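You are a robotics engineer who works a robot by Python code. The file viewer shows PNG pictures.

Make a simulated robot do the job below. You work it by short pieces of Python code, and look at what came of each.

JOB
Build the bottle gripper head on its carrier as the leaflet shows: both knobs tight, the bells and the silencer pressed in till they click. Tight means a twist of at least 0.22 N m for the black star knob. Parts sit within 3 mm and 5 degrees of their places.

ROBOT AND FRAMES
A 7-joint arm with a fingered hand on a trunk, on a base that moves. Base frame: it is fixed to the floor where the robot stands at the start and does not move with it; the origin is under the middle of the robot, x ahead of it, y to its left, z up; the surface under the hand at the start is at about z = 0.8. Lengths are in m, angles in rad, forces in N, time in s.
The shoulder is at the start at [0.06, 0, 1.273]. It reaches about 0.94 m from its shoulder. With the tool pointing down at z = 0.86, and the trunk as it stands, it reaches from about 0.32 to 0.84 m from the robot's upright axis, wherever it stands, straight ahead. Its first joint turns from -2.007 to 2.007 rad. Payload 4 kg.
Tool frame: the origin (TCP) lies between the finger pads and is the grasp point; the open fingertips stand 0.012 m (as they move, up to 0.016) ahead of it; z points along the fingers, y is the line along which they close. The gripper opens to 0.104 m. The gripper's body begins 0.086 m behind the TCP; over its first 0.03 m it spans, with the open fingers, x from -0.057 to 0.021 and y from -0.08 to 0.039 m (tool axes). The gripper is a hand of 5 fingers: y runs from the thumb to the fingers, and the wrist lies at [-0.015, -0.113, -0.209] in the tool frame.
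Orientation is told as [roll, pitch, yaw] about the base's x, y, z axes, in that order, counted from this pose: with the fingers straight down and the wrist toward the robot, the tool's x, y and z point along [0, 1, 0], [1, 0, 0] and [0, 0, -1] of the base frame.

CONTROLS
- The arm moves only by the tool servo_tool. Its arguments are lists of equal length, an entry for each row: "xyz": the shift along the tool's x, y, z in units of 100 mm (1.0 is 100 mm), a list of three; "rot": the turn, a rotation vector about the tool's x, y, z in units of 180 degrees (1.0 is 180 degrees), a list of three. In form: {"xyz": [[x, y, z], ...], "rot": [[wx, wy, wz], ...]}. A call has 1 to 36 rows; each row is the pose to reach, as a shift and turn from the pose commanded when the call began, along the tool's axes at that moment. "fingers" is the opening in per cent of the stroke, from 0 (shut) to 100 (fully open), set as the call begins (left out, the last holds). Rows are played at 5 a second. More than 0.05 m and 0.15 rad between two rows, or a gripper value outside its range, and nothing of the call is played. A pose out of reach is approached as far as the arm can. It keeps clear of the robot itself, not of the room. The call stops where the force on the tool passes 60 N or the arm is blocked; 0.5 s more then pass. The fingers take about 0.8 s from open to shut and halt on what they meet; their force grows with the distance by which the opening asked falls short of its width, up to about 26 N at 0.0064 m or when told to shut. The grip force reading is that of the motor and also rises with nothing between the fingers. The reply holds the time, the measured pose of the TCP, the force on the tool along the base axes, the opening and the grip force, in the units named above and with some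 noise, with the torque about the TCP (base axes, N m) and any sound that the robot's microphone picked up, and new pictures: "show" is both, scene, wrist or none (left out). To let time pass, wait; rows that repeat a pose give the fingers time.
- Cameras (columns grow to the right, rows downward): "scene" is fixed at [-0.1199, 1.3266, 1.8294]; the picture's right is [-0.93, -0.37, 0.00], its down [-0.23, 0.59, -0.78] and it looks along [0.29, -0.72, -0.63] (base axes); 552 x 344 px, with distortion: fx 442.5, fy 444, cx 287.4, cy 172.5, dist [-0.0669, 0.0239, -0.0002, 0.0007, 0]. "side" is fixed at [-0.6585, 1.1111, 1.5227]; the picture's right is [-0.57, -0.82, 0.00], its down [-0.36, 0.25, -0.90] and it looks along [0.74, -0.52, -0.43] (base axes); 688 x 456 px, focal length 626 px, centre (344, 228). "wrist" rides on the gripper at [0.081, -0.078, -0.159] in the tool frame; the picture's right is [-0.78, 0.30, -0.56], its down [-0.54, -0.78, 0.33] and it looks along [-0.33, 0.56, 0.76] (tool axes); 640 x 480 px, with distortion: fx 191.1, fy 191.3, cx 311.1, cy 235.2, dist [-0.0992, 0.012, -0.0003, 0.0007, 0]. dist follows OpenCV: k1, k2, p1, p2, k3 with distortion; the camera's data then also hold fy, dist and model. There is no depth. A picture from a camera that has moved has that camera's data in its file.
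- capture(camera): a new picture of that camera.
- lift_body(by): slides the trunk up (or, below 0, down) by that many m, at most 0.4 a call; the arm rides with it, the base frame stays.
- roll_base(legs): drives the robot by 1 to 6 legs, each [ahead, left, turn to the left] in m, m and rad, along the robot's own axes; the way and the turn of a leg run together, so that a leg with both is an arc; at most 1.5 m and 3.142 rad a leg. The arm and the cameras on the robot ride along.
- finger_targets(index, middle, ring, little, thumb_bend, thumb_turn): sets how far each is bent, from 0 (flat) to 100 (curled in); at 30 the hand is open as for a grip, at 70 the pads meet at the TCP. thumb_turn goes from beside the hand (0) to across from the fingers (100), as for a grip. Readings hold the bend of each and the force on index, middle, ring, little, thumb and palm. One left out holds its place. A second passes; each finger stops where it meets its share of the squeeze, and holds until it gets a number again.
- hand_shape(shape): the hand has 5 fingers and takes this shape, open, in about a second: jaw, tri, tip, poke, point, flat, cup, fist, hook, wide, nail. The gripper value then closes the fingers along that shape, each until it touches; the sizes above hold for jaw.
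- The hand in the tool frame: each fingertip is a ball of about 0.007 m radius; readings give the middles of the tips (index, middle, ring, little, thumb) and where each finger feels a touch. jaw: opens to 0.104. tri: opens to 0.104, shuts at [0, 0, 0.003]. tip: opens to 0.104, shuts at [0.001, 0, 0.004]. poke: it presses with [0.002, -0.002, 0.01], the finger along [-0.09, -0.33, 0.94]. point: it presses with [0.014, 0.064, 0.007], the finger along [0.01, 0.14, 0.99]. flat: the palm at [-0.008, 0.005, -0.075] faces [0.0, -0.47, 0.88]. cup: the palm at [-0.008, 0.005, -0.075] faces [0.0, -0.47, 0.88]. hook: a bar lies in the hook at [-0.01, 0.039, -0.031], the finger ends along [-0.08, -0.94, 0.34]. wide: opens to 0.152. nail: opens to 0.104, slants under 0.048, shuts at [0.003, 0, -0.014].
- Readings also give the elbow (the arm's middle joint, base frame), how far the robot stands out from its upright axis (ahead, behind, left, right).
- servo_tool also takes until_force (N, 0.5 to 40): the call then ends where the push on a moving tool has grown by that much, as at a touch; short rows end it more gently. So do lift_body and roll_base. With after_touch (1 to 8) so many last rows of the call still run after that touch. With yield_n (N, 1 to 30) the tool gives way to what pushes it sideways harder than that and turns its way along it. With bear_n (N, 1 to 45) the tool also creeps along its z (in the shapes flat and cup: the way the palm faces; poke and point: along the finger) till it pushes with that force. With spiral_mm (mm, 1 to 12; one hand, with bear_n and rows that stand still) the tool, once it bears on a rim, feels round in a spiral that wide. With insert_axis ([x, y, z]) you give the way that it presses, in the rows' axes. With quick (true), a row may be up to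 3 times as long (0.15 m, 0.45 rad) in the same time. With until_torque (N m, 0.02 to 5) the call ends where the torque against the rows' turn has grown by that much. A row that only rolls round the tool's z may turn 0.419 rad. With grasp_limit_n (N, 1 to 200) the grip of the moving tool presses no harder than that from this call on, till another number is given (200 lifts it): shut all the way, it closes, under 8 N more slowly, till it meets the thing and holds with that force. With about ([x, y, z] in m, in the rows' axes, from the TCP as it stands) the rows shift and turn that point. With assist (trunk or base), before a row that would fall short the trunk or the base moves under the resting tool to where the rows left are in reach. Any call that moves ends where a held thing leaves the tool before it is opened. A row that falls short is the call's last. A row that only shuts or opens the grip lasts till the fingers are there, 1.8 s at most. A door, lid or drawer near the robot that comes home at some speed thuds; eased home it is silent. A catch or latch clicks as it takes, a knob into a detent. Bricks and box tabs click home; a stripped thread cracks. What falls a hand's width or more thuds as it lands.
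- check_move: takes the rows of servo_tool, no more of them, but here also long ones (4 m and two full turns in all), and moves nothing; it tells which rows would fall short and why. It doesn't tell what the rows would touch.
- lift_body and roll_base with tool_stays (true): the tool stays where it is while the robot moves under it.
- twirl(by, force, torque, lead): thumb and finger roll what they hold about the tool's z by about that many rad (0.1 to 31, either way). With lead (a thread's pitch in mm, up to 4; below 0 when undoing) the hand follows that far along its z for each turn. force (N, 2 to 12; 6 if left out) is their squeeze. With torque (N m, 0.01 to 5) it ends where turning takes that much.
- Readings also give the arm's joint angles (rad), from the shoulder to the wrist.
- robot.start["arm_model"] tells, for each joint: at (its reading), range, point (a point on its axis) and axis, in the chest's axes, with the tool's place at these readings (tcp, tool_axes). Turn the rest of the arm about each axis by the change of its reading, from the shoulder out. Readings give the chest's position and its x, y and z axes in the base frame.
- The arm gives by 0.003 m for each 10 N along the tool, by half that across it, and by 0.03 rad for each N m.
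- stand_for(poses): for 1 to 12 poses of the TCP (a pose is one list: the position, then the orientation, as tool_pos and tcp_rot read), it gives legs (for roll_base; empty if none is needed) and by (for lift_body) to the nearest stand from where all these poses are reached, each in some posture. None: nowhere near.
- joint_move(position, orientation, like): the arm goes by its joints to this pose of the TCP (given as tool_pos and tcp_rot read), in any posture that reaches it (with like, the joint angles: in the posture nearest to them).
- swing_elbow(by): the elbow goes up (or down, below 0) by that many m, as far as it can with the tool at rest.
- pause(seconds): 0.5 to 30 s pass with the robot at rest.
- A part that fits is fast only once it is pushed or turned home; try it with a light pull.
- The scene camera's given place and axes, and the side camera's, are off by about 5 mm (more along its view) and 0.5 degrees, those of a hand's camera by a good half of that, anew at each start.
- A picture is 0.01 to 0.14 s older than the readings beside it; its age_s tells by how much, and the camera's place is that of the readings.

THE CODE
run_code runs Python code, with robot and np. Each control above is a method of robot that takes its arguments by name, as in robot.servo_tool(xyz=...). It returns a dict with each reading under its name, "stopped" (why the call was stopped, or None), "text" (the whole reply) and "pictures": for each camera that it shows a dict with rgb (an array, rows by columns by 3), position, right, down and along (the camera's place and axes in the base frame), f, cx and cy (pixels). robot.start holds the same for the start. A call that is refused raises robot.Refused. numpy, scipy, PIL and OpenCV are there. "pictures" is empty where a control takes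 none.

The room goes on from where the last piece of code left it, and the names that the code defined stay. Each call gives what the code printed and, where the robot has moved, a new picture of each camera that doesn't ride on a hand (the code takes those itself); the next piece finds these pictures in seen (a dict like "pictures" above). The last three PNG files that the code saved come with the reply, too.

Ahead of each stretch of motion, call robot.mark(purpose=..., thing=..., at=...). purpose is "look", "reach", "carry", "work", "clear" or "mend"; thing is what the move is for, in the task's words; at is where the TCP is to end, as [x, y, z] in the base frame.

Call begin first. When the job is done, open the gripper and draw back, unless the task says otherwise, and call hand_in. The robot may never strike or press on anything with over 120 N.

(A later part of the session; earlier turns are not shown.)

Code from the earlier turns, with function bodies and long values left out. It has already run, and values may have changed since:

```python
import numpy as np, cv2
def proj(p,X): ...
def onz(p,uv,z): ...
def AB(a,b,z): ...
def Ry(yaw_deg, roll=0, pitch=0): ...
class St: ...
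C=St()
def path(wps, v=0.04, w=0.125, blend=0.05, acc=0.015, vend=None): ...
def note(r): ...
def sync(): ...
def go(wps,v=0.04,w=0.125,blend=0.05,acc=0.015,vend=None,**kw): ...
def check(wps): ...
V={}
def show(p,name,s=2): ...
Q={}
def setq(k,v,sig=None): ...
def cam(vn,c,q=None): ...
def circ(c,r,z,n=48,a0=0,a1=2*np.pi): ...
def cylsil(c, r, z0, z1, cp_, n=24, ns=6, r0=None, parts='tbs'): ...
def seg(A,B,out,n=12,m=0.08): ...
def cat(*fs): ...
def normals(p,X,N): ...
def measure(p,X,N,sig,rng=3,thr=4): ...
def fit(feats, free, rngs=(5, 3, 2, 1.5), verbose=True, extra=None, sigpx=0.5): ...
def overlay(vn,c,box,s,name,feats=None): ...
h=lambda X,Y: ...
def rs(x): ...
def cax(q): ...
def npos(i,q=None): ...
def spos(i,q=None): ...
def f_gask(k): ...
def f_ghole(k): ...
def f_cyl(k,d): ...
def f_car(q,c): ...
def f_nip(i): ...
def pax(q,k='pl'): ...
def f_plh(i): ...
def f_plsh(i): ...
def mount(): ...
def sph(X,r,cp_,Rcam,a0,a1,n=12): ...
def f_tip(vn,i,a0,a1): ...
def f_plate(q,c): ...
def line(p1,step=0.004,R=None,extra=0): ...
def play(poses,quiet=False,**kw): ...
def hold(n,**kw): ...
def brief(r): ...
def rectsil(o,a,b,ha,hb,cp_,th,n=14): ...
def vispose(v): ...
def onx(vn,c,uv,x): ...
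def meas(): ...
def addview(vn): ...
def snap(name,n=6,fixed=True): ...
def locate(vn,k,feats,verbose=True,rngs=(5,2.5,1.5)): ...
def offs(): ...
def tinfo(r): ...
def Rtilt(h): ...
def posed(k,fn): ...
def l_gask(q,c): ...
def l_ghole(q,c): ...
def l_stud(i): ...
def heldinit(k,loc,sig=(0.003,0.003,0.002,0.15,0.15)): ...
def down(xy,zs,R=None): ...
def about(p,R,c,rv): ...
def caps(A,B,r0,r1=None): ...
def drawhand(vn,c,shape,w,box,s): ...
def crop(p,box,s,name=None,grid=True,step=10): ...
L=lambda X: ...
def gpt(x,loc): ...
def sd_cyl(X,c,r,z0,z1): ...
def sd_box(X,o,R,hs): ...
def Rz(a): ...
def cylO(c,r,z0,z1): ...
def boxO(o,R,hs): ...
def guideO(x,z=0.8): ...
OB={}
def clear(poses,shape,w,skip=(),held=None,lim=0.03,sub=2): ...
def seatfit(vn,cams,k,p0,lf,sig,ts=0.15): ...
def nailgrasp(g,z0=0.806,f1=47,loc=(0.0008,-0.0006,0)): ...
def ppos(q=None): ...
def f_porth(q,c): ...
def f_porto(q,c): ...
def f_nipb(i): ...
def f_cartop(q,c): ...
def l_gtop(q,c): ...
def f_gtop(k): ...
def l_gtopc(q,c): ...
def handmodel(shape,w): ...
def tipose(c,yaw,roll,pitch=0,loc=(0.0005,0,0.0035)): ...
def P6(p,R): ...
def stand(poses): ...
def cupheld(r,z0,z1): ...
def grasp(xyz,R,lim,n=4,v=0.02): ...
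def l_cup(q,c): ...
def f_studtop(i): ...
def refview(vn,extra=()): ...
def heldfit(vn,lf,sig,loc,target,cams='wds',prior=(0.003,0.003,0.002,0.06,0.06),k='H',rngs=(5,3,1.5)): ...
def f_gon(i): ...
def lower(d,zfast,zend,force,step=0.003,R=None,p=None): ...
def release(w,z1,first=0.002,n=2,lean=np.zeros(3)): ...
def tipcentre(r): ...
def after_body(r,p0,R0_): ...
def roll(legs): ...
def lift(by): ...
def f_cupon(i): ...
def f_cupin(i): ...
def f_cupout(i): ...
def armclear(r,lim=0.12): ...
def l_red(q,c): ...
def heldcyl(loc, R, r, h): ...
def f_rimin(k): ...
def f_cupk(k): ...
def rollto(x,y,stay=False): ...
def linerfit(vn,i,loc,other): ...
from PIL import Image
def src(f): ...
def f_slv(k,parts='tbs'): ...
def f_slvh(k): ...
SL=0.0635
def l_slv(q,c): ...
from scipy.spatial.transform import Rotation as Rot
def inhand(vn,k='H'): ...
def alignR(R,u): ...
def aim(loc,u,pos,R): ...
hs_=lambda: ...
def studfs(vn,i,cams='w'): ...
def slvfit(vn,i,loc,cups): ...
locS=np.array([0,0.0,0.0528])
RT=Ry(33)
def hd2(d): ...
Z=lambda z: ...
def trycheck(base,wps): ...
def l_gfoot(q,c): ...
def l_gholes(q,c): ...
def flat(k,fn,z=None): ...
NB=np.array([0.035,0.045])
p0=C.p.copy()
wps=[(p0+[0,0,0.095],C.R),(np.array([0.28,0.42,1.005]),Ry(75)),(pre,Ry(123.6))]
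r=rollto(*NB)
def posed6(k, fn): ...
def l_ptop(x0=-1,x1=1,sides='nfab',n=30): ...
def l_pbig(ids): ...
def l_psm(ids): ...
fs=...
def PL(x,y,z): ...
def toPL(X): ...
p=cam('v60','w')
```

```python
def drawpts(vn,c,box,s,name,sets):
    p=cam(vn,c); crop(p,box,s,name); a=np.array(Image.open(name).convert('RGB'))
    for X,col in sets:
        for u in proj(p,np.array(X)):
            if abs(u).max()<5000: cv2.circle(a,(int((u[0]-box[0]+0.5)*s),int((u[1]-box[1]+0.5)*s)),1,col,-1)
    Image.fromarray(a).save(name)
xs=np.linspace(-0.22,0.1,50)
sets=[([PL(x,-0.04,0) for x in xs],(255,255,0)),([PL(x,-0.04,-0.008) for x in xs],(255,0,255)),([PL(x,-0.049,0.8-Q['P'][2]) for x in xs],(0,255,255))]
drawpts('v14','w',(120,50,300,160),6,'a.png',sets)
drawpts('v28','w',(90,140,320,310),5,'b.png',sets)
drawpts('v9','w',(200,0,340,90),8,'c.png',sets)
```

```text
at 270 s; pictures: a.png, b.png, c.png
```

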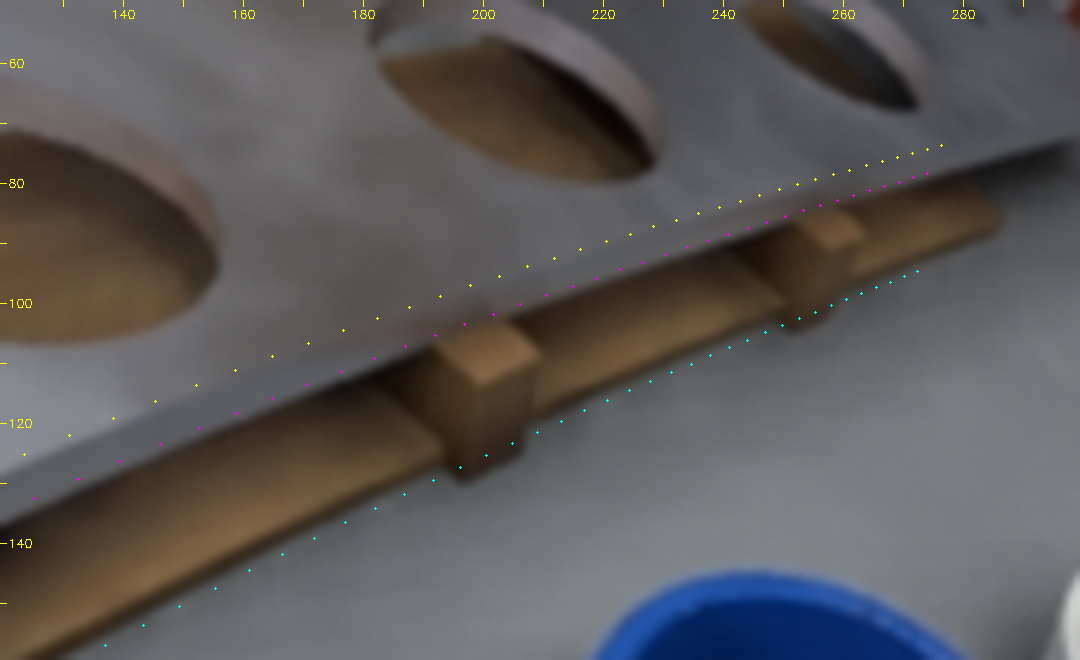

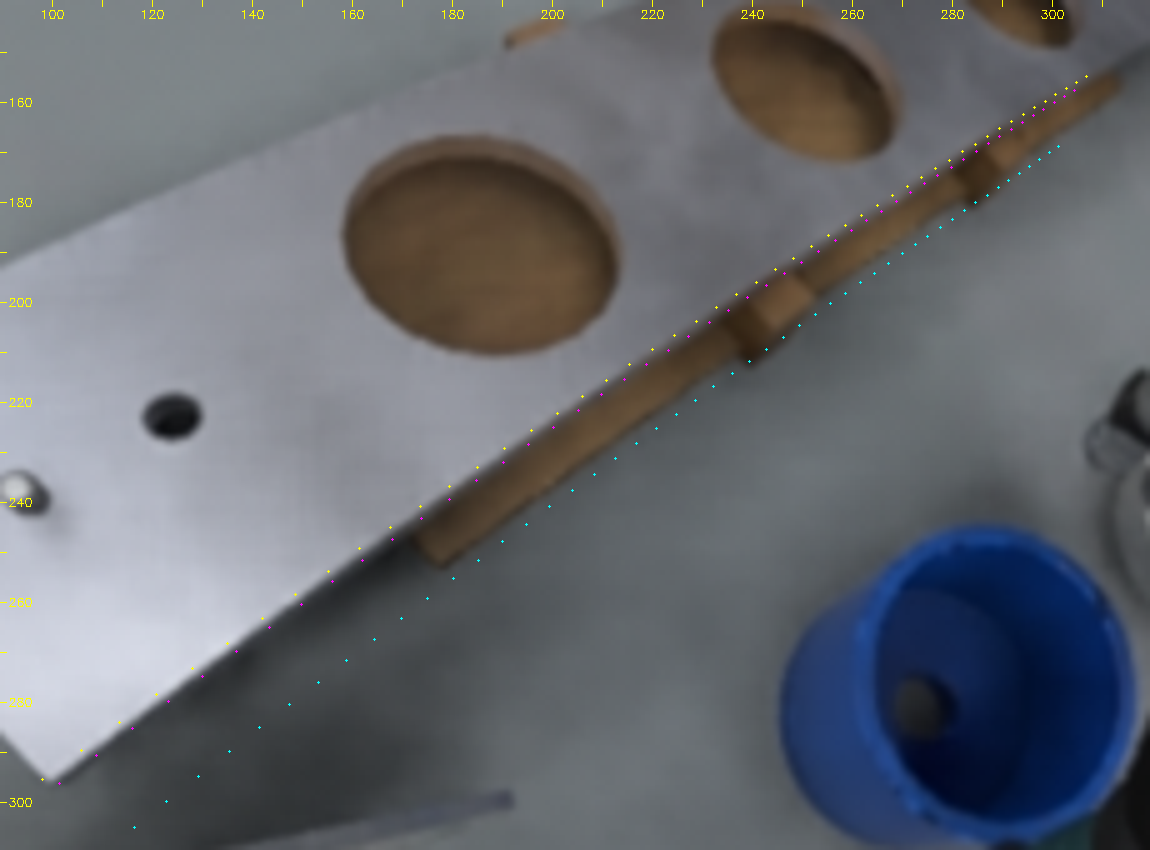

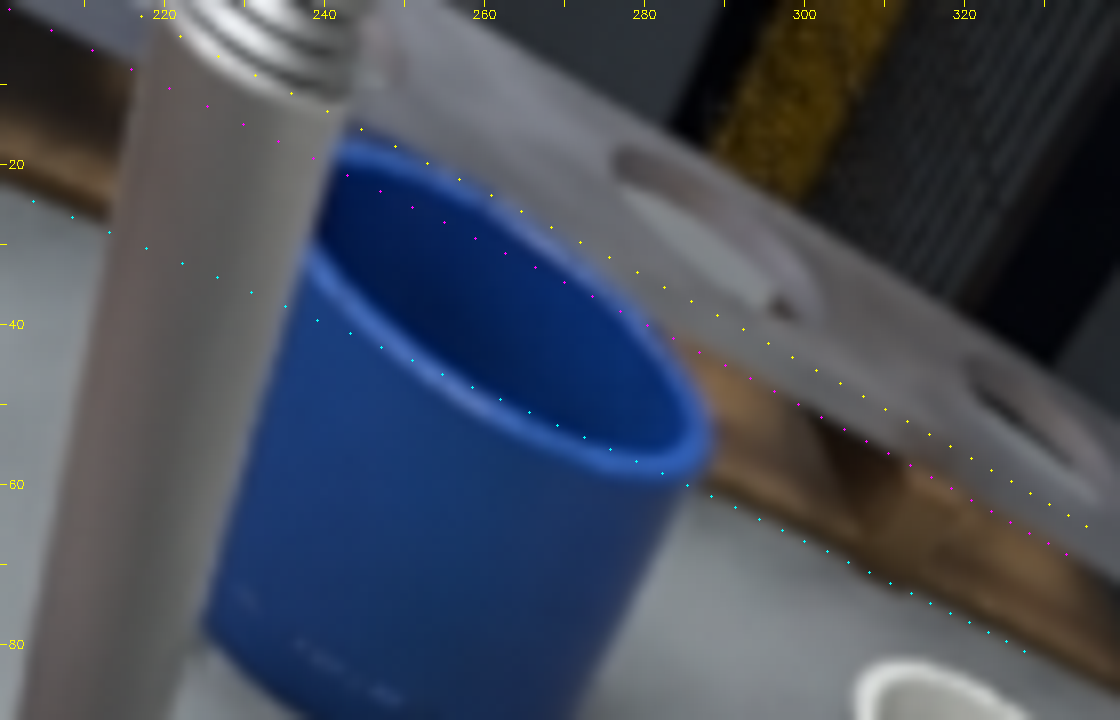

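```python
CH=np.array([0.0385,0.0445,0])
r=robot.hand_shape(shape='jaw'); note(r)
print(r['fingertips'])
RP=Ry(np.degrees(Q['P'][5])+90)
o=meas()[0]-C.p; print(o, np.degrees(Rot.from_matrix(meas()[1]@C.R.T).as_rotvec()))
hv=np.r_[Q['P'][:2],0.856]-np.r_[o[:2]*0.6,0]
robot.mark(purpose="reach",thing="long plate",at=[0.309,0.652,0.856])
r=go([(hv+[0,0,0.04],RP),(hv,RP)],v=0.03,fingers=100,grasp_limit_n=200)
snap('v61')
fs61=[('v61','w',posed6('P',l_ptop(-1,-0.1,'nfa')),'l'),('v61','w',posed6('P',l_pbig([-1])),'k'),('v61','w',posed6('P',l_psm([-1])),'k')]
P0=Q['P'].copy()
setq('P',Q['P'],[0.01,0.01,0.01,1e-4,1e-4,0.05]); setq('pd',[0.22,0.040,0.008,0.027,0.1017,0.170,0.0045],[0.0005,0.0005,0.002,0.001,0.0003,0.0003,0.001])
fit(fs61,['P','pd'],rngs=(5,2.5,1.5))
overlay('v61','w',(0,60,400,360),3,'a.png')
print(meas()[0], np.degrees(Rot.from_matrix(meas()[1]@RP.T).as_rotvec()), vispose('v61')[0])
```

```text
[[0.0063, 0.0559, 0.0044], [-0.0113, 0.0576, 0.0042], [-0.0285, 0.0527, 0.0012], [-0.0441, 0.0472, -0.0133], [0.0001, -0.0575, 0.0004]]
[ 0.00300854 -0.00288958  0.00230065] [ 0.27500985  0.25710358 -0.35496803]
t 272.6 pos [0.308, 0.6531, 0.8577] cam [0.3059, 0.6531, 0.8575] rot [0.001, -0.006, 2.151] F [-0.1, 0.2, 0.4] T [0.02, -0.01, 0.03] w 0.0974 gf 0.0 [0.0, 0.0, 0.1, 0.0, 0.0, 0.0]  
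n 107 med|e| 0.062
  P [0.3094 0.6531 0.8312 0.     0.     0.5866] +- [0.5 0.2 0.8 0.1 0.1 1.1]
  pd [0.22   0.0403 0.008  0.0275 0.1018 0.1699 0.0044] +- [0.4 0.2 2.  0.2 0.3 0.2 0.1]
[0.30738254 0.65311246 0.8576402 ] [ 0.31962682  0.2657876  -0.33527669] [0.30739592 0.65308442 0.85758907]
at 273 s; pictures: scene, side, a.png
```

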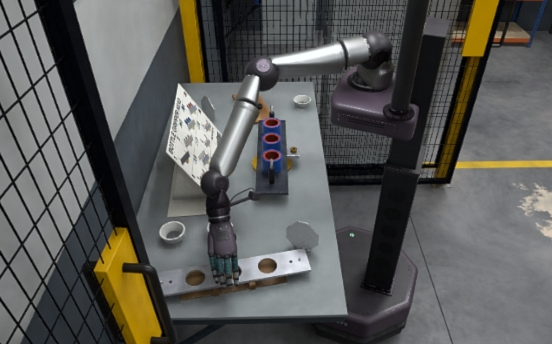

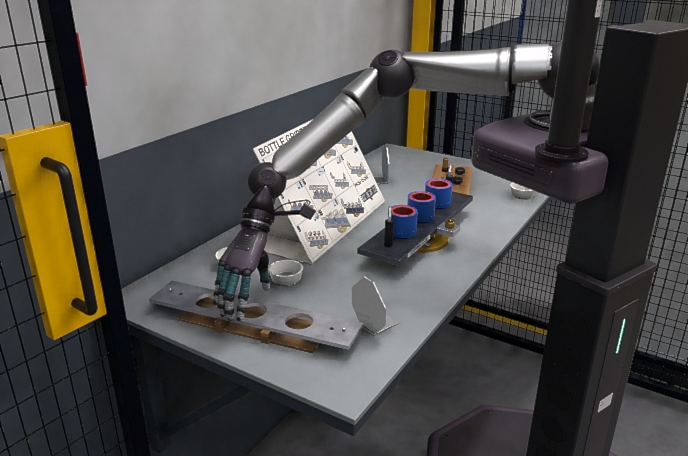

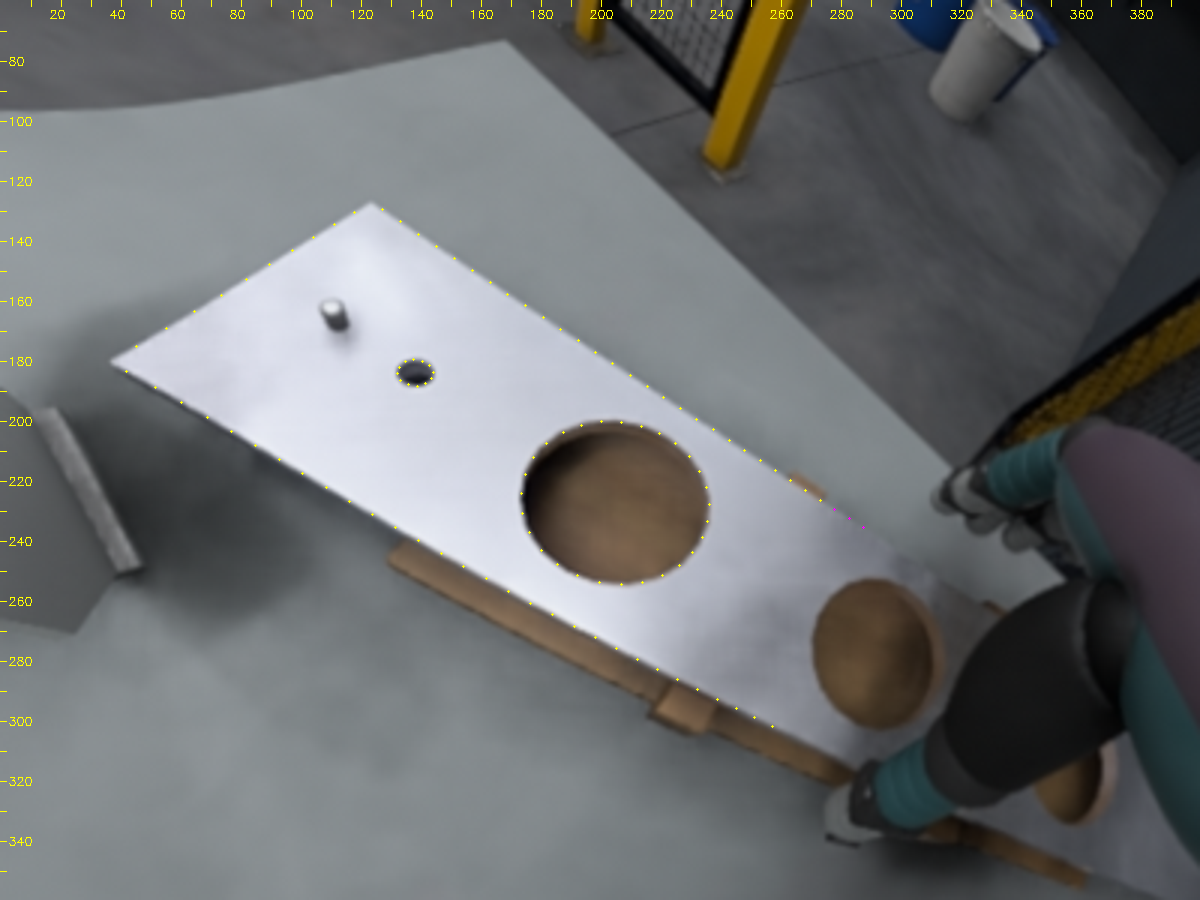

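```python
print(r['fingertips'])
pm,Rm=meas()
Rc_=RP@Rm.T@C.R   # cancel the measured turn error
t=C.p+(np.r_[Q['P'][:2],0.829]-pm)*[0.8,0.8,1]
robot.mark(purpose="reach",thing="long plate",at=[0.309,0.653,0.829])
r=play([(C.p+(t-C.p)*[min(1,2*s),min(1,2*s),s],Rc_) for s in (0.2,0.5,0.8,0.95,1)],until_force=6)
print(r['fingertips'])
```

```text
[[0.0056, 0.057, 0.0027], [-0.0105, 0.0592, 0.0033], [-0.028, 0.0595, 0.0008], [-0.0436, 0.0567, -0.0183], [0.0, -0.0594, 0.0018]]
t 274.9 pos [0.311, 0.6537, 0.8304] cam [0.3089, 0.6536, 0.8312] rot [0.006, 0.003, 2.158] F [0.3, 0.7, -1.1] T [-0.01, -0.01, -0.01] w 0.0974 gf 0.0 [0.0, 0.1, 0.1, 0.1, 0.0, 0.0]  
[[0.0056, 0.057, 0.0027], [-0.0105, 0.0592, 0.0033], [-0.028, 0.0595, 0.0008], [-0.0436, 0.0567, -0.0183], [0.0004, -0.0588, 0.0015]]
at 275 s; pictures: scene, side
```

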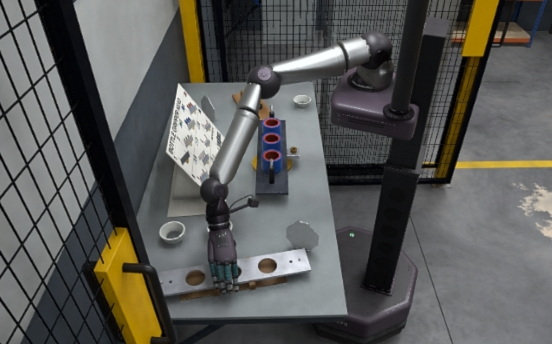

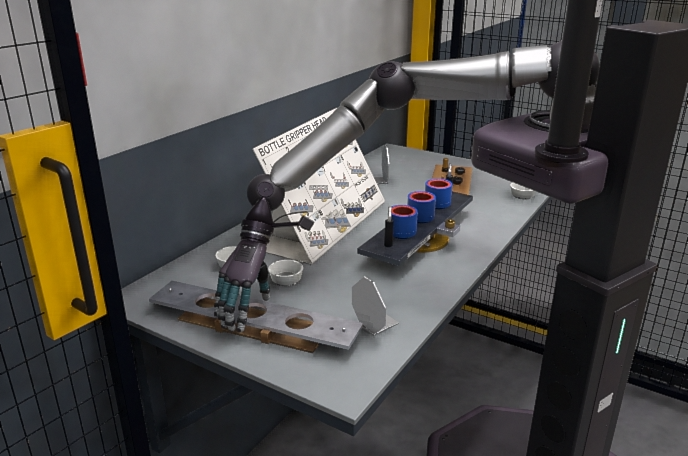

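```python
snap('v62')
def plfs(vn,k='P'): return [(vn,'w',posed6(k,l_ptop(-1,-0.15,'nfa')),'l'),(vn,'w',posed6(k,l_pbig([-1])),'k'),(vn,'w',posed6(k,l_psm([-1])),'k')]
P1=Q['P'].copy()
setq('P',Q['P'],[0.01,0.01,0.01,1e-4,1e-4,0.05])
fit(plfs('v62'),['P'],rngs=(4,2.5,1.5))
tv,Rv=vispose('v62'); print(tv,meas()[0],'plate top in tool',Rv.T@(Q['P'][:3]-tv))
overlay('v62','w',(0,60,400,360),3,'a.png')
```

```text
n 109 med|e| 0.061
  P [ 0.3093  0.6539  0.8312 -0.     -0.      0.5859] +- [0.1 0.1 0.2 0.1 0.1 1. ]
[0.31038755 0.65369782 0.83063315] [0.31036994 0.65368499 0.83064272] plate top in tool [ 0.00080005  0.00076292 -0.0005829 ]
at 278 s; pictures: a.png
```

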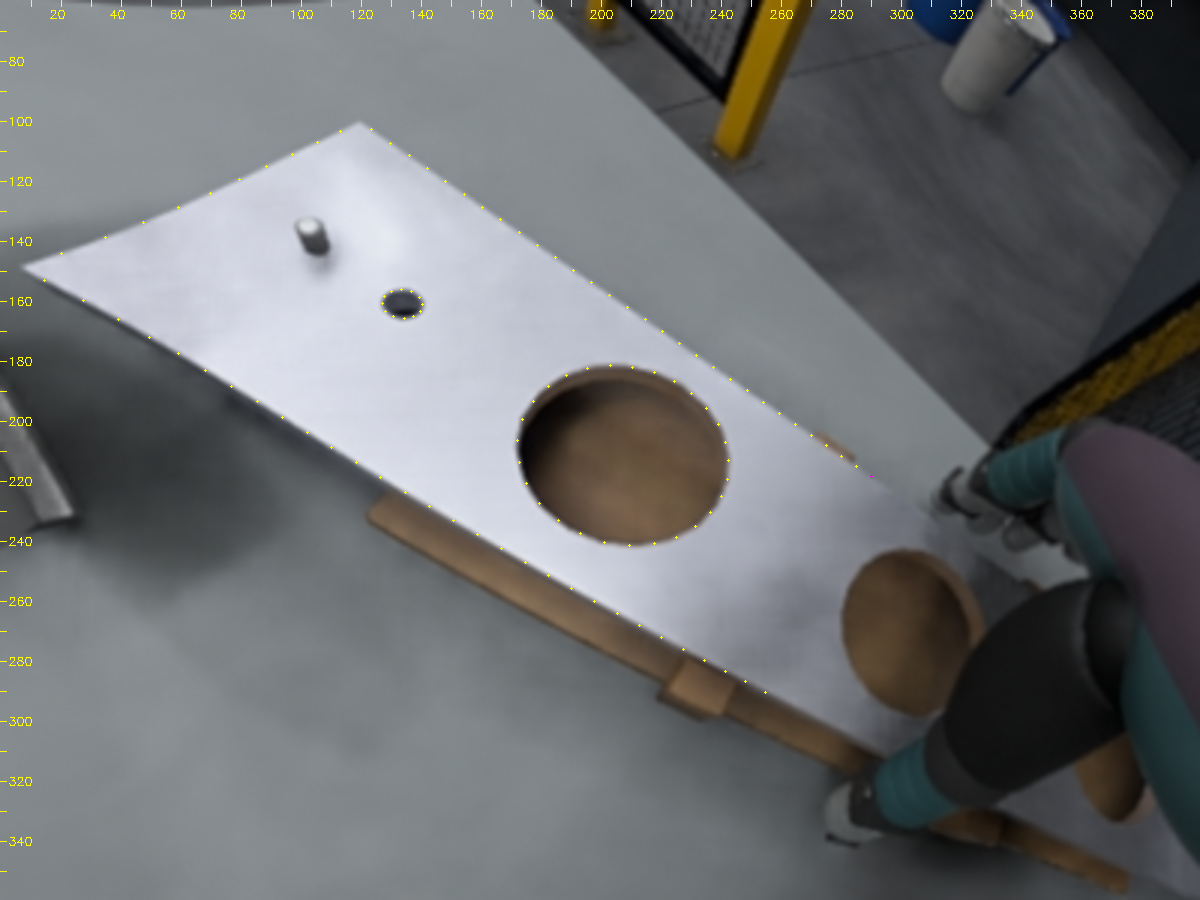

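```python
r=play([(C.p-[0,0,0.0018],C.R)],quiet=True)
r=hold(3,fingers=62)
tinfo(r); print(r['fingertips'], r['bend'])
snap('v63')
fit(plfs('v63'),['P'],rngs=(4,2.5,1.5))
tv,Rv=vispose('v63'); print(tv,meas()[0],'plate top in tool',Rv.T@(Q['P'][:3]-tv))
overlay('v63','w',(200,180,400,360),5,'a.png')
```

```text
t 282.4 pos [0.3109, 0.6513, 0.827] cam [0.3083, 0.6535, 0.8279] rot [0.004, 0.004, 2.158] F [0.3, 0.6, -1.5] T [-0.03, -0.03, -0.01] w 0.0768 gf 25.8 [13.8, 5.9, 4.0, 0.1, 23.5, 0.1]  
    ['mean force: [0.41, 0.02, -0.06]', 'touch: [[0.0062, 0.0414, 0.0028], [-0.0109, 0.0414, 0.003], [-0.0286, 0.0409, 0.0002], -, [0.0013, -0.039, 0.0028]]']
  tip 0 [0.006, 0.0453, 0.0037] touch-centre [ 0.2 -3.9 -0.9] 13.8
  tip 1 [-0.0106, 0.0447, 0.004] touch-centre [-0.3 -3.3 -1. ] 5.9
  tip 4 [0.0009, -0.0438, 0.0041] touch-centre [ 0.4  4.8 -1.3] 23.5
[[0.006, 0.0453, 0.0037], [-0.0106, 0.0447, 0.004], [-0.0284, 0.0445, 0.0002], [-0.0432, 0.0434, -0.0128], [0.0009, -0.0438, 0.0041]] [41.0, 41.0, 41.0, 43.0, 42.0, 99.0]
n 108 med|e| 0.06
  P [ 0.3079  0.6528  0.8307  0.     -0.      0.5757] +- [0.1 0.1 0.2 0.1 0.1 1. ]
[0.31011782 0.65195257 0.82729029] [0.31011827 0.65195071 0.8272839 ] plate top in tool [ 0.00135452  0.00193569 -0.00341531]
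at 282 s; pictures: scene, side, a.png
```

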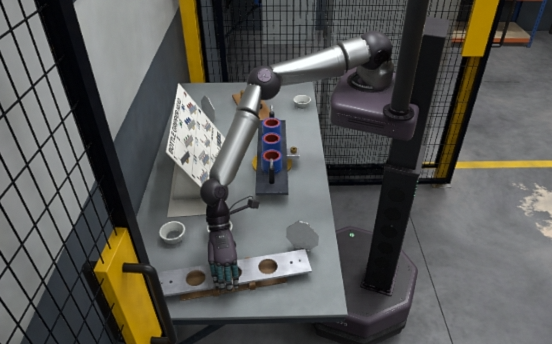

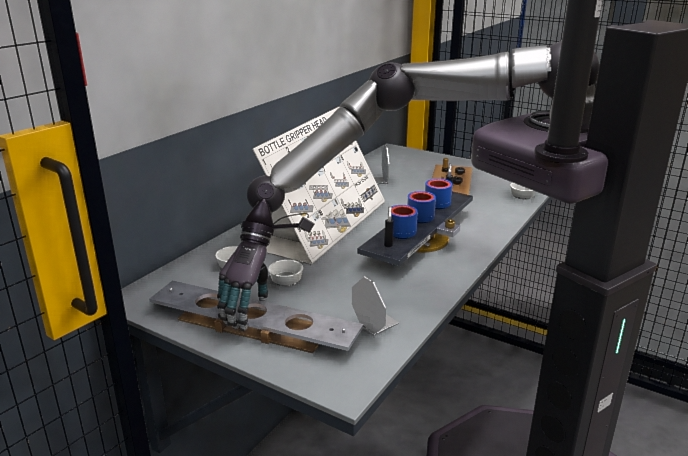

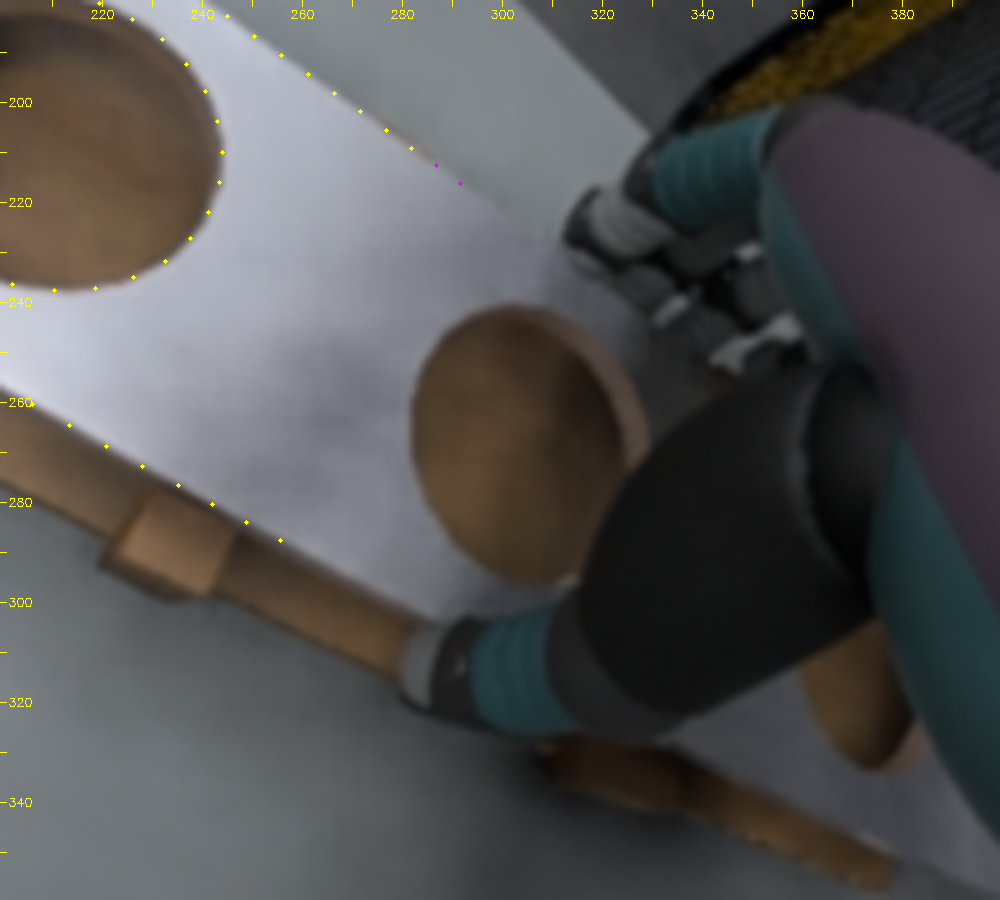

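```python
robot.mark(purpose="carry",thing="long plate onto the studs",at=[0.409,0.123,0.965])
p0=C.p.copy()
r=play([(p0+[0,0,z],C.R) for z in (0.002,0.006,0.012,0.018,0.022)])
tinfo(r); print(r['fingertips'])
snap('v64')
def plhand(vn,k='P',init=None,verbose=True):
    tv,Rv=vispose(vn)
    if init is not None:
        loc,Rl=init; Ro=Rv@Rl; yaw=np.arctan2(Ro[1,0],Ro[0,0]); T=Ro@Rot.from_rotvec([0,0,-yaw]).as_matrix(); tl=Rot.from_matrix(T).as_rotvec()
        setq(k,np.r_[tv+Rv@loc,tl[:2],yaw+tl[2]],[0.004,0.004,0.003,0.04,0.04,0.04])
    fit(plfs(vn,k),[k],rngs=(6,3,1.5),verbose=verbose)
    v=Q[k]; Ro=Rot.from_rotvec([v[3],v[4],0]).as_matrix()@Rot.from_rotvec([0,0,v[5]]).as_matrix()
    loc,Rl=Rv.T@(v[:3]-tv),Rv.T@Ro
    print('plate in tool',np.round(loc*1000,1),'rot(deg, tool axes)',np.round(np.degrees(Rot.from_matrix(Rl@RL0.T).as_rotvec()),2))
    return loc,Rl
RL0=np.array([[-1,0,0],[0,1,0],[0,0,-1.]])
print(Ry(123.6).T@Rot.from_rotvec([0,0,np.radians(33.6)]).as_matrix())
PH=plhand('v64',init=(np.array([0.0013,0.0019,-0.003]),RL0))
overlay('v64','w',(0,60,400,360),3,'a.png')
```

```text
t 284.5 pos [0.3099, 0.654, 0.8501] cam [0.3093, 0.6527, 0.8506] rot [0.004, 0.003, 2.158] F [0.5, -0.3, -5.3] T [-0.01, -0.01, 0.02] w 0.0769 gf 26.1 [13.6, 6.0, 5.0, 0.0, 24.4, 0.0]  
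    ['touch: [[0.006, 0.0415, 0.0029], [-0.0112, 0.0404, 0.0031], [-0.0264, 0.0414, 0.0], -, [-0.0002, -0.0391, 0.0023]]']
  tip 0 [0.006, 0.0453, 0.0037] touch-centre [ 0.  -3.8 -0.8] 13.6
  tip 1 [-0.0106, 0.0447, 0.004] touch-centre [-0.6 -4.3 -0.9] 6.0
  tip 4 [0.0003, -0.044, 0.004] touch-centre [-0.5  4.9 -1.7] 24.4
[[0.006, 0.0453, 0.0037], [-0.0106, 0.0447, 0.004], [-0.0274, 0.045, 0.0007], [-0.0432, 0.0434, -0.0128], [0.0003, -0.044, 0.004]]
[[-1.00000000e+00  2.41348276e-16  0.00000000e+00]
 [ 2.27080800e-16  1.00000000e+00  0.00000000e+00]
 [ 0.00000000e+00  0.00000000e+00 -1.00000000e+00]]
n 108 med|e| 0.062
  P [ 0.3077  0.6543  0.8537  0.007  -0.0046  0.583 ] +- [0.2 0.2 0.6 2.6 3.7 1.4]
plate in tool [ 1.3  1.7 -3.5] rot(deg, tool axes) [-0.32 -0.69  0.2 ]
at 284 s; pictures: scene, side, a.png
```

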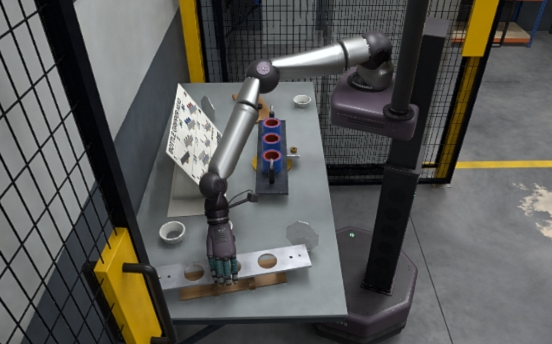

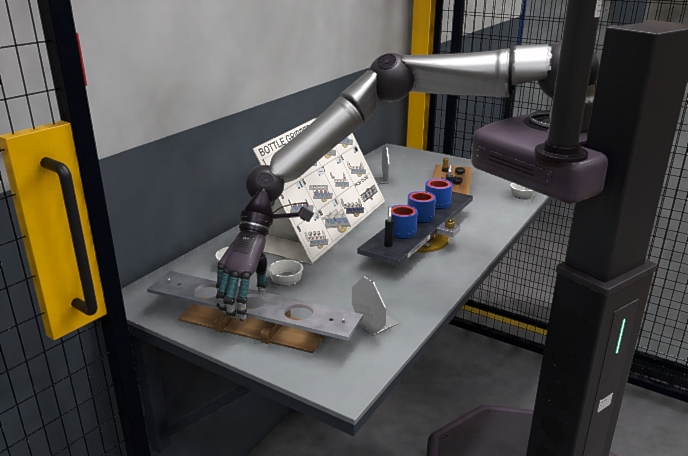

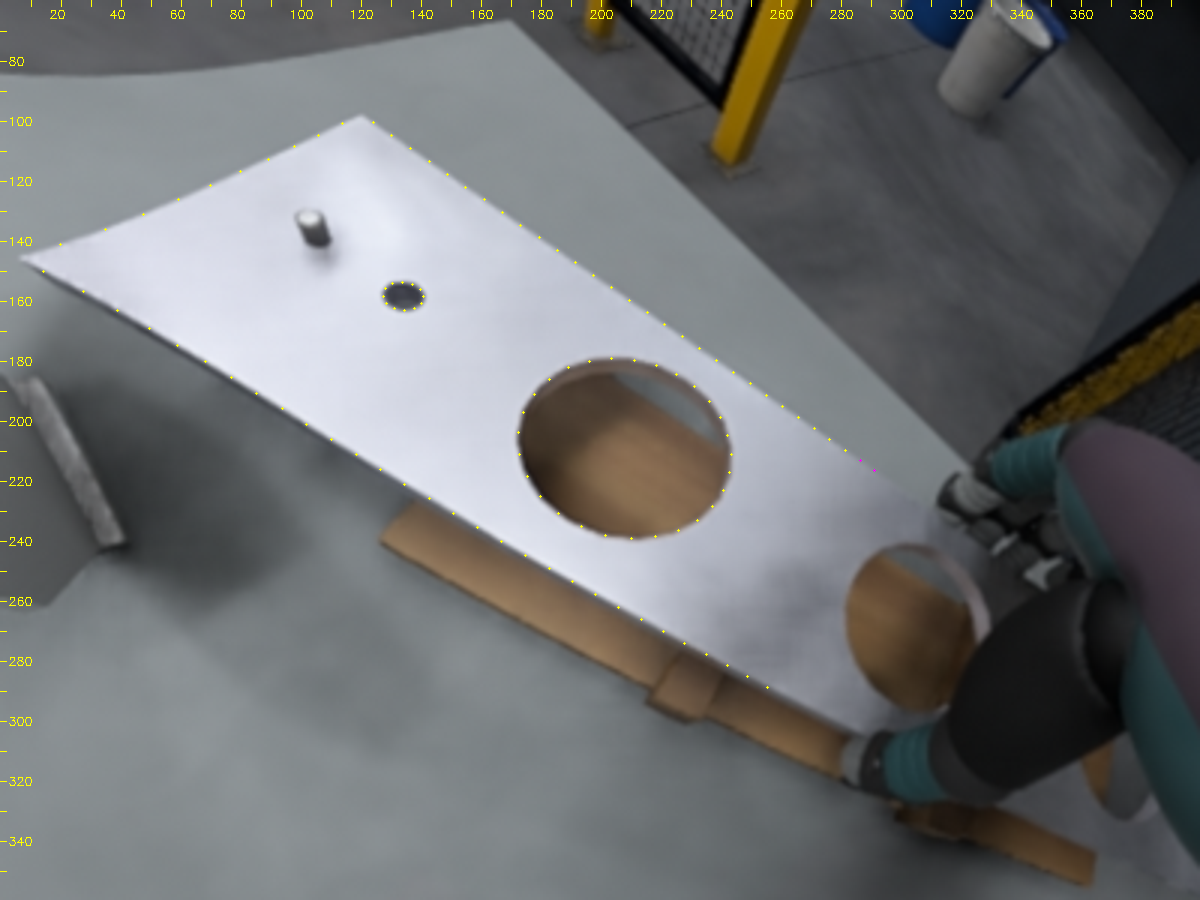

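```python
OB.pop('plate',None)
OB['rest']=boxO(np.r_[P1[:2],0.811],Rz(33.6) if False else Rot.from_rotvec([0,0,P1[5]]).as_matrix(),np.array([0.152,0.05,0.012]))
print(heldcyl(locS,RT,0.0093,SL).shape)
HP=np.array([[x,y,0.001,0.005] for x in np.linspace(-0.217,0.217,45) for y in (-0.036,0,0.036)])
def plpose(loc,Rl,dz,tilt=0,dyaw=0,dxy=(0,0)):
    Ro=Rot.from_rotvec([0,0,Q['car'][2]-np.pi/2+np.radians(dyaw)]).as_matrix()@Rot.from_rotvec([0,np.radians(tilt),0]).as_matrix()
    R=Ro@Rl.T; return np.r_[Q['car'][:2]+dxy,0.9535+0.008+dz]-R@loc,R
pT,RT=plpose(*PH,0.009)
p0=C.p.copy()
wps=[(p0+[0,0,0.11],C.R),(AB(0.50,0.42,1.0),Ry(112)),(AB(0.44,0.22,1.005),Ry(70)),(pT+[-0.008,0.02,0.035],Ry(27)),(pT+[0,0,0.018],RT),(pT,RT)]
ps=path(wps,v=0.028,w=0.085,acc=0.008,blend=0.04)
print(len(ps)); print(clear(ps[1:],'jaw',0.08,lim=0.07,held=HP))
print(check(ps).split('\n')[0])
```

```text
(105, 4)
29
[('stud2', 6, 'held', 27), ('stud1', 10, 'held', 27), ('leaflet', 13, 'held', 12), ('gd1', 24, 'held', 1.5), ('rest', 36, 'index', 0), ('cup2', 40, 'middle', 27), ('slv2', 41, 'held', 27), ('cup3', 43, 'held', 27), ('cup1', 45, 'held', 27), ('slv1', 46, 'held', 27), ('table', 59, 'index', 0)]
every row is in reach
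at 284 s; pictures: scene, side
```

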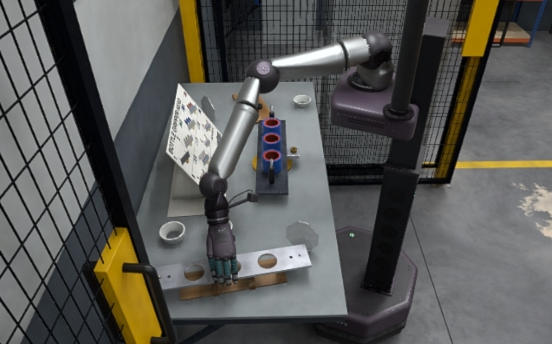

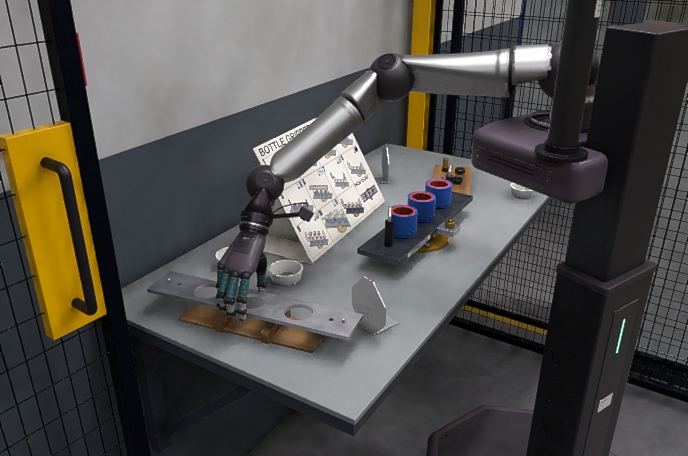

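```python
for a1,a2,y2 in ((0.45,0.41,62),(0.44,0.40,60),(0.45,0.42,55)):
    wps=[(p0+[0,0,0.115],C.R),(AB(a1,0.42,1.005),Ry(106)),(AB(a2,0.22,1.01),Ry(y2)),(pT+[-0.012,0.02,0.04],Ry(26)),(pT+[0,0,0.018],RT),(pT,RT)]
    ps=path(wps,v=0.028,w=0.085,acc=0.008,blend=0.04)
    print(len(ps)); print(clear(ps[1:],'jaw',0.08,lim=0.07,held=HP)[:6])
    print(check(ps).split('\n')[0])
```

```text
31
[('stud2', 6, 'held', 29), ('stud1', 10, 'held', 29), ('gd1', 24, 'held', 0), ('rest', 36, 'index', 0), ('cup2', 40, 'middle', 29), ('slv2', 41, 'held', 29)]
every row is in reach
32
[('stud2', 6, 'held', 30), ('stud1', 10, 'held', 30), ('gd1', 24, 'held', 0), ('rest', 36, 'index', 0), ('cup2', 40, 'middle', 30), ('slv2', 41, 'held', 30)]
every row is in reach
32
[('stud2', 6, 'held', 30), ('stud1', 10, 'held', 30), ('gd1', 24, 'held', 1.5), ('rest', 37, 'index', 0), ('cup2', 40, 'middle', 30), ('slv2', 41, 'held', 30)]
every row is in reach
at 284 s; pictures: scene, side
```

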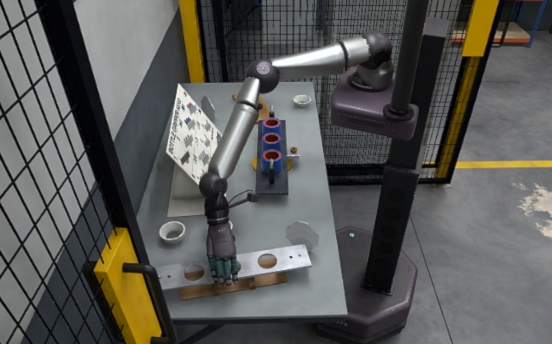

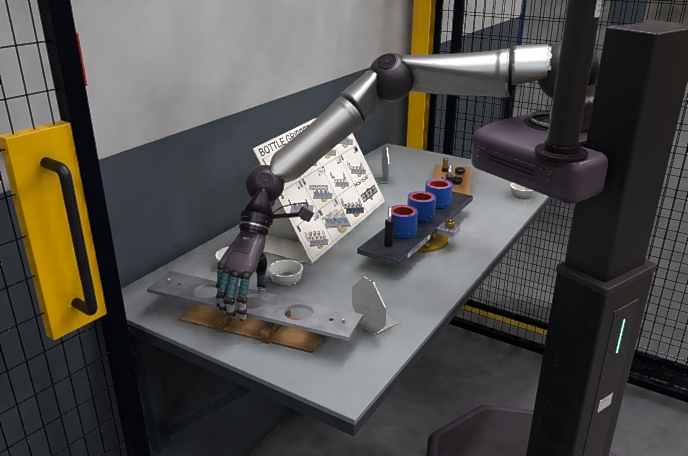

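```python
pT,RT=plpose(*PH,0.014)
wps=[(p0+[0,0,0.115],C.R),(AB(0.45,0.42,1.005),Ry(106)),(AB(0.41,0.22,1.01),Ry(62)),(pT+[-0.012,0.02,0.036],Ry(26)),(pT+[0,0,0.015],RT),(pT,RT)]
ps=path(wps,v=0.028,w=0.085,acc=0.008,blend=0.04)
r=play(ps)
tinfo(r)
snap('v65'); show(V['v65']['w'],'w.png')
```

```text
t 291.2 pos [0.4054, 0.1184, 0.9705] cam [0.4056, 0.1183, 0.9704] rot [0.013, 0.008, 0.395] F [-0.4, -0.1, -7.0] T [0.02, -0.01, 0.0] w 0.0756 gf 26.2 [13.0, 5.9, 4.4, 0.0, 23.2, 0.0]  
    ['touch: [[0.0067, 0.0418, 0.003], [-0.0113, 0.0409, 0.0028], [-0.0272, 0.0411, 0.0005], -, [-0.0002, -0.0385, 0.0027]]']
  tip 0 [0.0066, 0.0435, 0.0037] touch-centre [ 0.1 -1.7 -0.7] 13.0
  tip 1 [-0.0106, 0.0447, 0.004] touch-centre [-0.7 -3.8 -1.2] 5.9
  tip 4 [0.0005, -0.044, 0.0031] touch-centre [-0.7  5.5 -0.4] 23.2
at 291 s; pictures: scene, side, w.png
```

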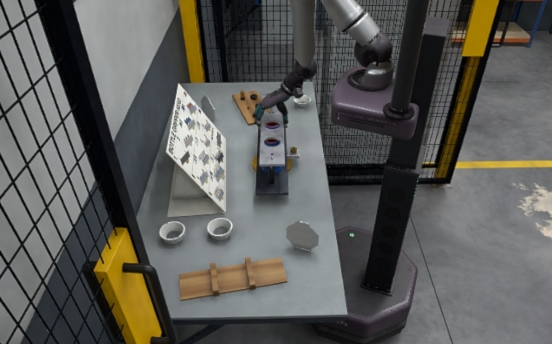

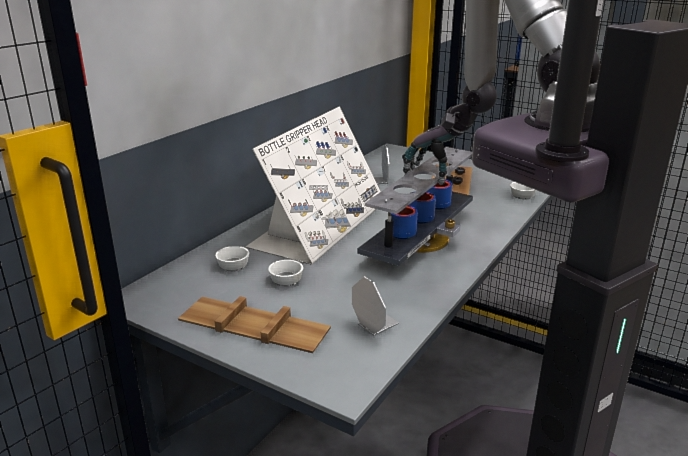

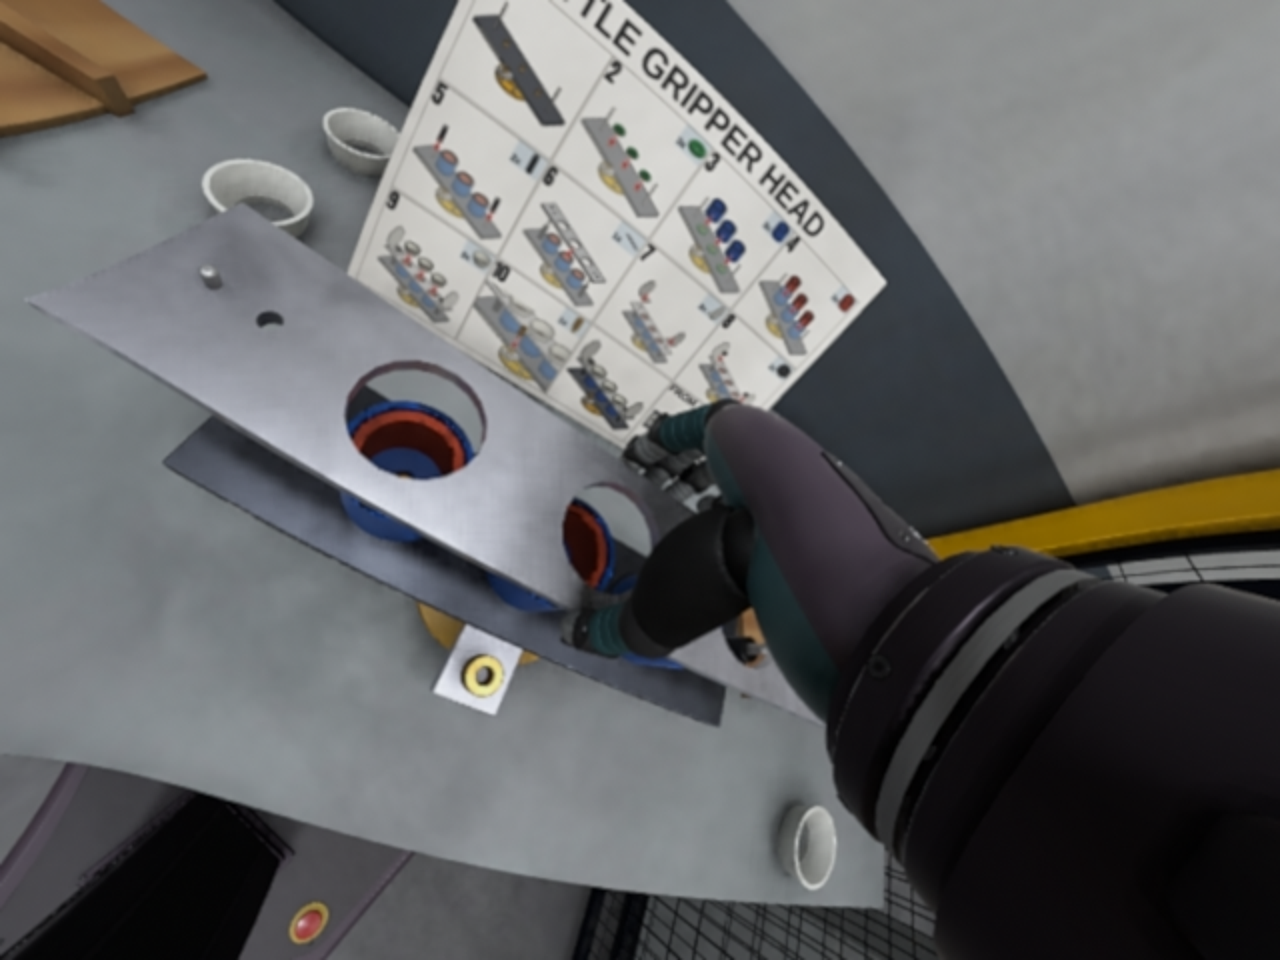

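```python
def CAR(u,v,z):  # u along the carrier to the left (EB), v away from the robot
    a=Q['car'][2]; return np.array([Q['car'][0]-np.sin(a)*u+np.cos(a)*v, Q['car'][1]+np.cos(a)*u+np.sin(a)*v, z])
def f_carfront(q,c):
    hl,hw=q['card'][:2]; z=q['car'][3]; a=q['car'][2]; ea=np.array([np.cos(a),np.sin(a),0]); eb=np.array([-np.sin(a),np.cos(a),0]); o=np.r_[q['car'][:2],z]
    return cat(seg(o-ea*hw+eb*hl,o-ea*hw+eb*0.03,-ea,26,0.03),seg(o-ea*hw-eb*0.03,o-ea*hw-eb*hl,-ea,20,0.03),seg(o-ea*hw+eb*hl,o-ea*0.015+eb*hl,eb,8),seg(o-ea*hw-eb*hl,o-ea*0.015-eb*hl,-eb,6))
refview('v65',[(f_cupon(1),'b')])
overlay('v65','w',(60,170,420,380),3,'a.png')
def plfs(vn,k='P'): return [(vn,'w',posed6(k,l_ptop(-1,-0.15,'nfa')),'la'),(vn,'w',posed6(k,l_pbig([-1,0])),'la'),(vn,'w',posed6(k,l_psm([-1])),'la'),(vn,'w',posed6(k,l_ptop(0.5,0.98,'n',12)),'la')]
PH=plhand('v65',init=PH)
overlay('v65','w',(0,90,430,380),3,'b.png')
def plerr(k='P'):
    v=Q[k]; Ro=Rot.from_rotvec([v[3],v[4],0]).as_matrix()@Rot.from_rotvec([0,0,v[5]]).as_matrix(); out=[]
    for i,s in ((1,-1),(2,1)):
        h=v[:3]+Ro@np.array([s*0.170,0,-0.008])-np.r_[spos(i)[:2],0.9535]
        a=Q['car'][2]; out.append([h[0]*np.cos(a)+h[1]*np.sin(a),-h[0]*np.sin(a)+h[1]*np.cos(a),h[2]])
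    out=np.array(out); print('hole-stud (a,b,z) mm: left',np.round(out[0]*1000,1),'right',np.round(out[1]*1000,1),'cross tilt deg',round(np.degrees(Ro[2,1]),2))
    return out
E=plerr()
```

```text
view n [44, 12, 17] vis-meas [ 0.5 -0.5 -0.3] cmd-vis [1.9 3.4 1.9]
n 107 med|e| 0.109
  P [ 0.4068  0.12    0.9738 -0.0158 -0.0027 -1.1796] +- [0.2 0.1 0.5 3.2 4.6 1.1]
plate in tool [ 1.6  1.6 -3.7] rot(deg, tool axes) [-0.22 -1.57  0.29]
hole-stud (a,b,z) mm: left [-1.9 -2.2  9.7] right [-4.4 -2.2 15. ] cross tilt deg -0.2
at 291 s; pictures: a.png, b.png
```

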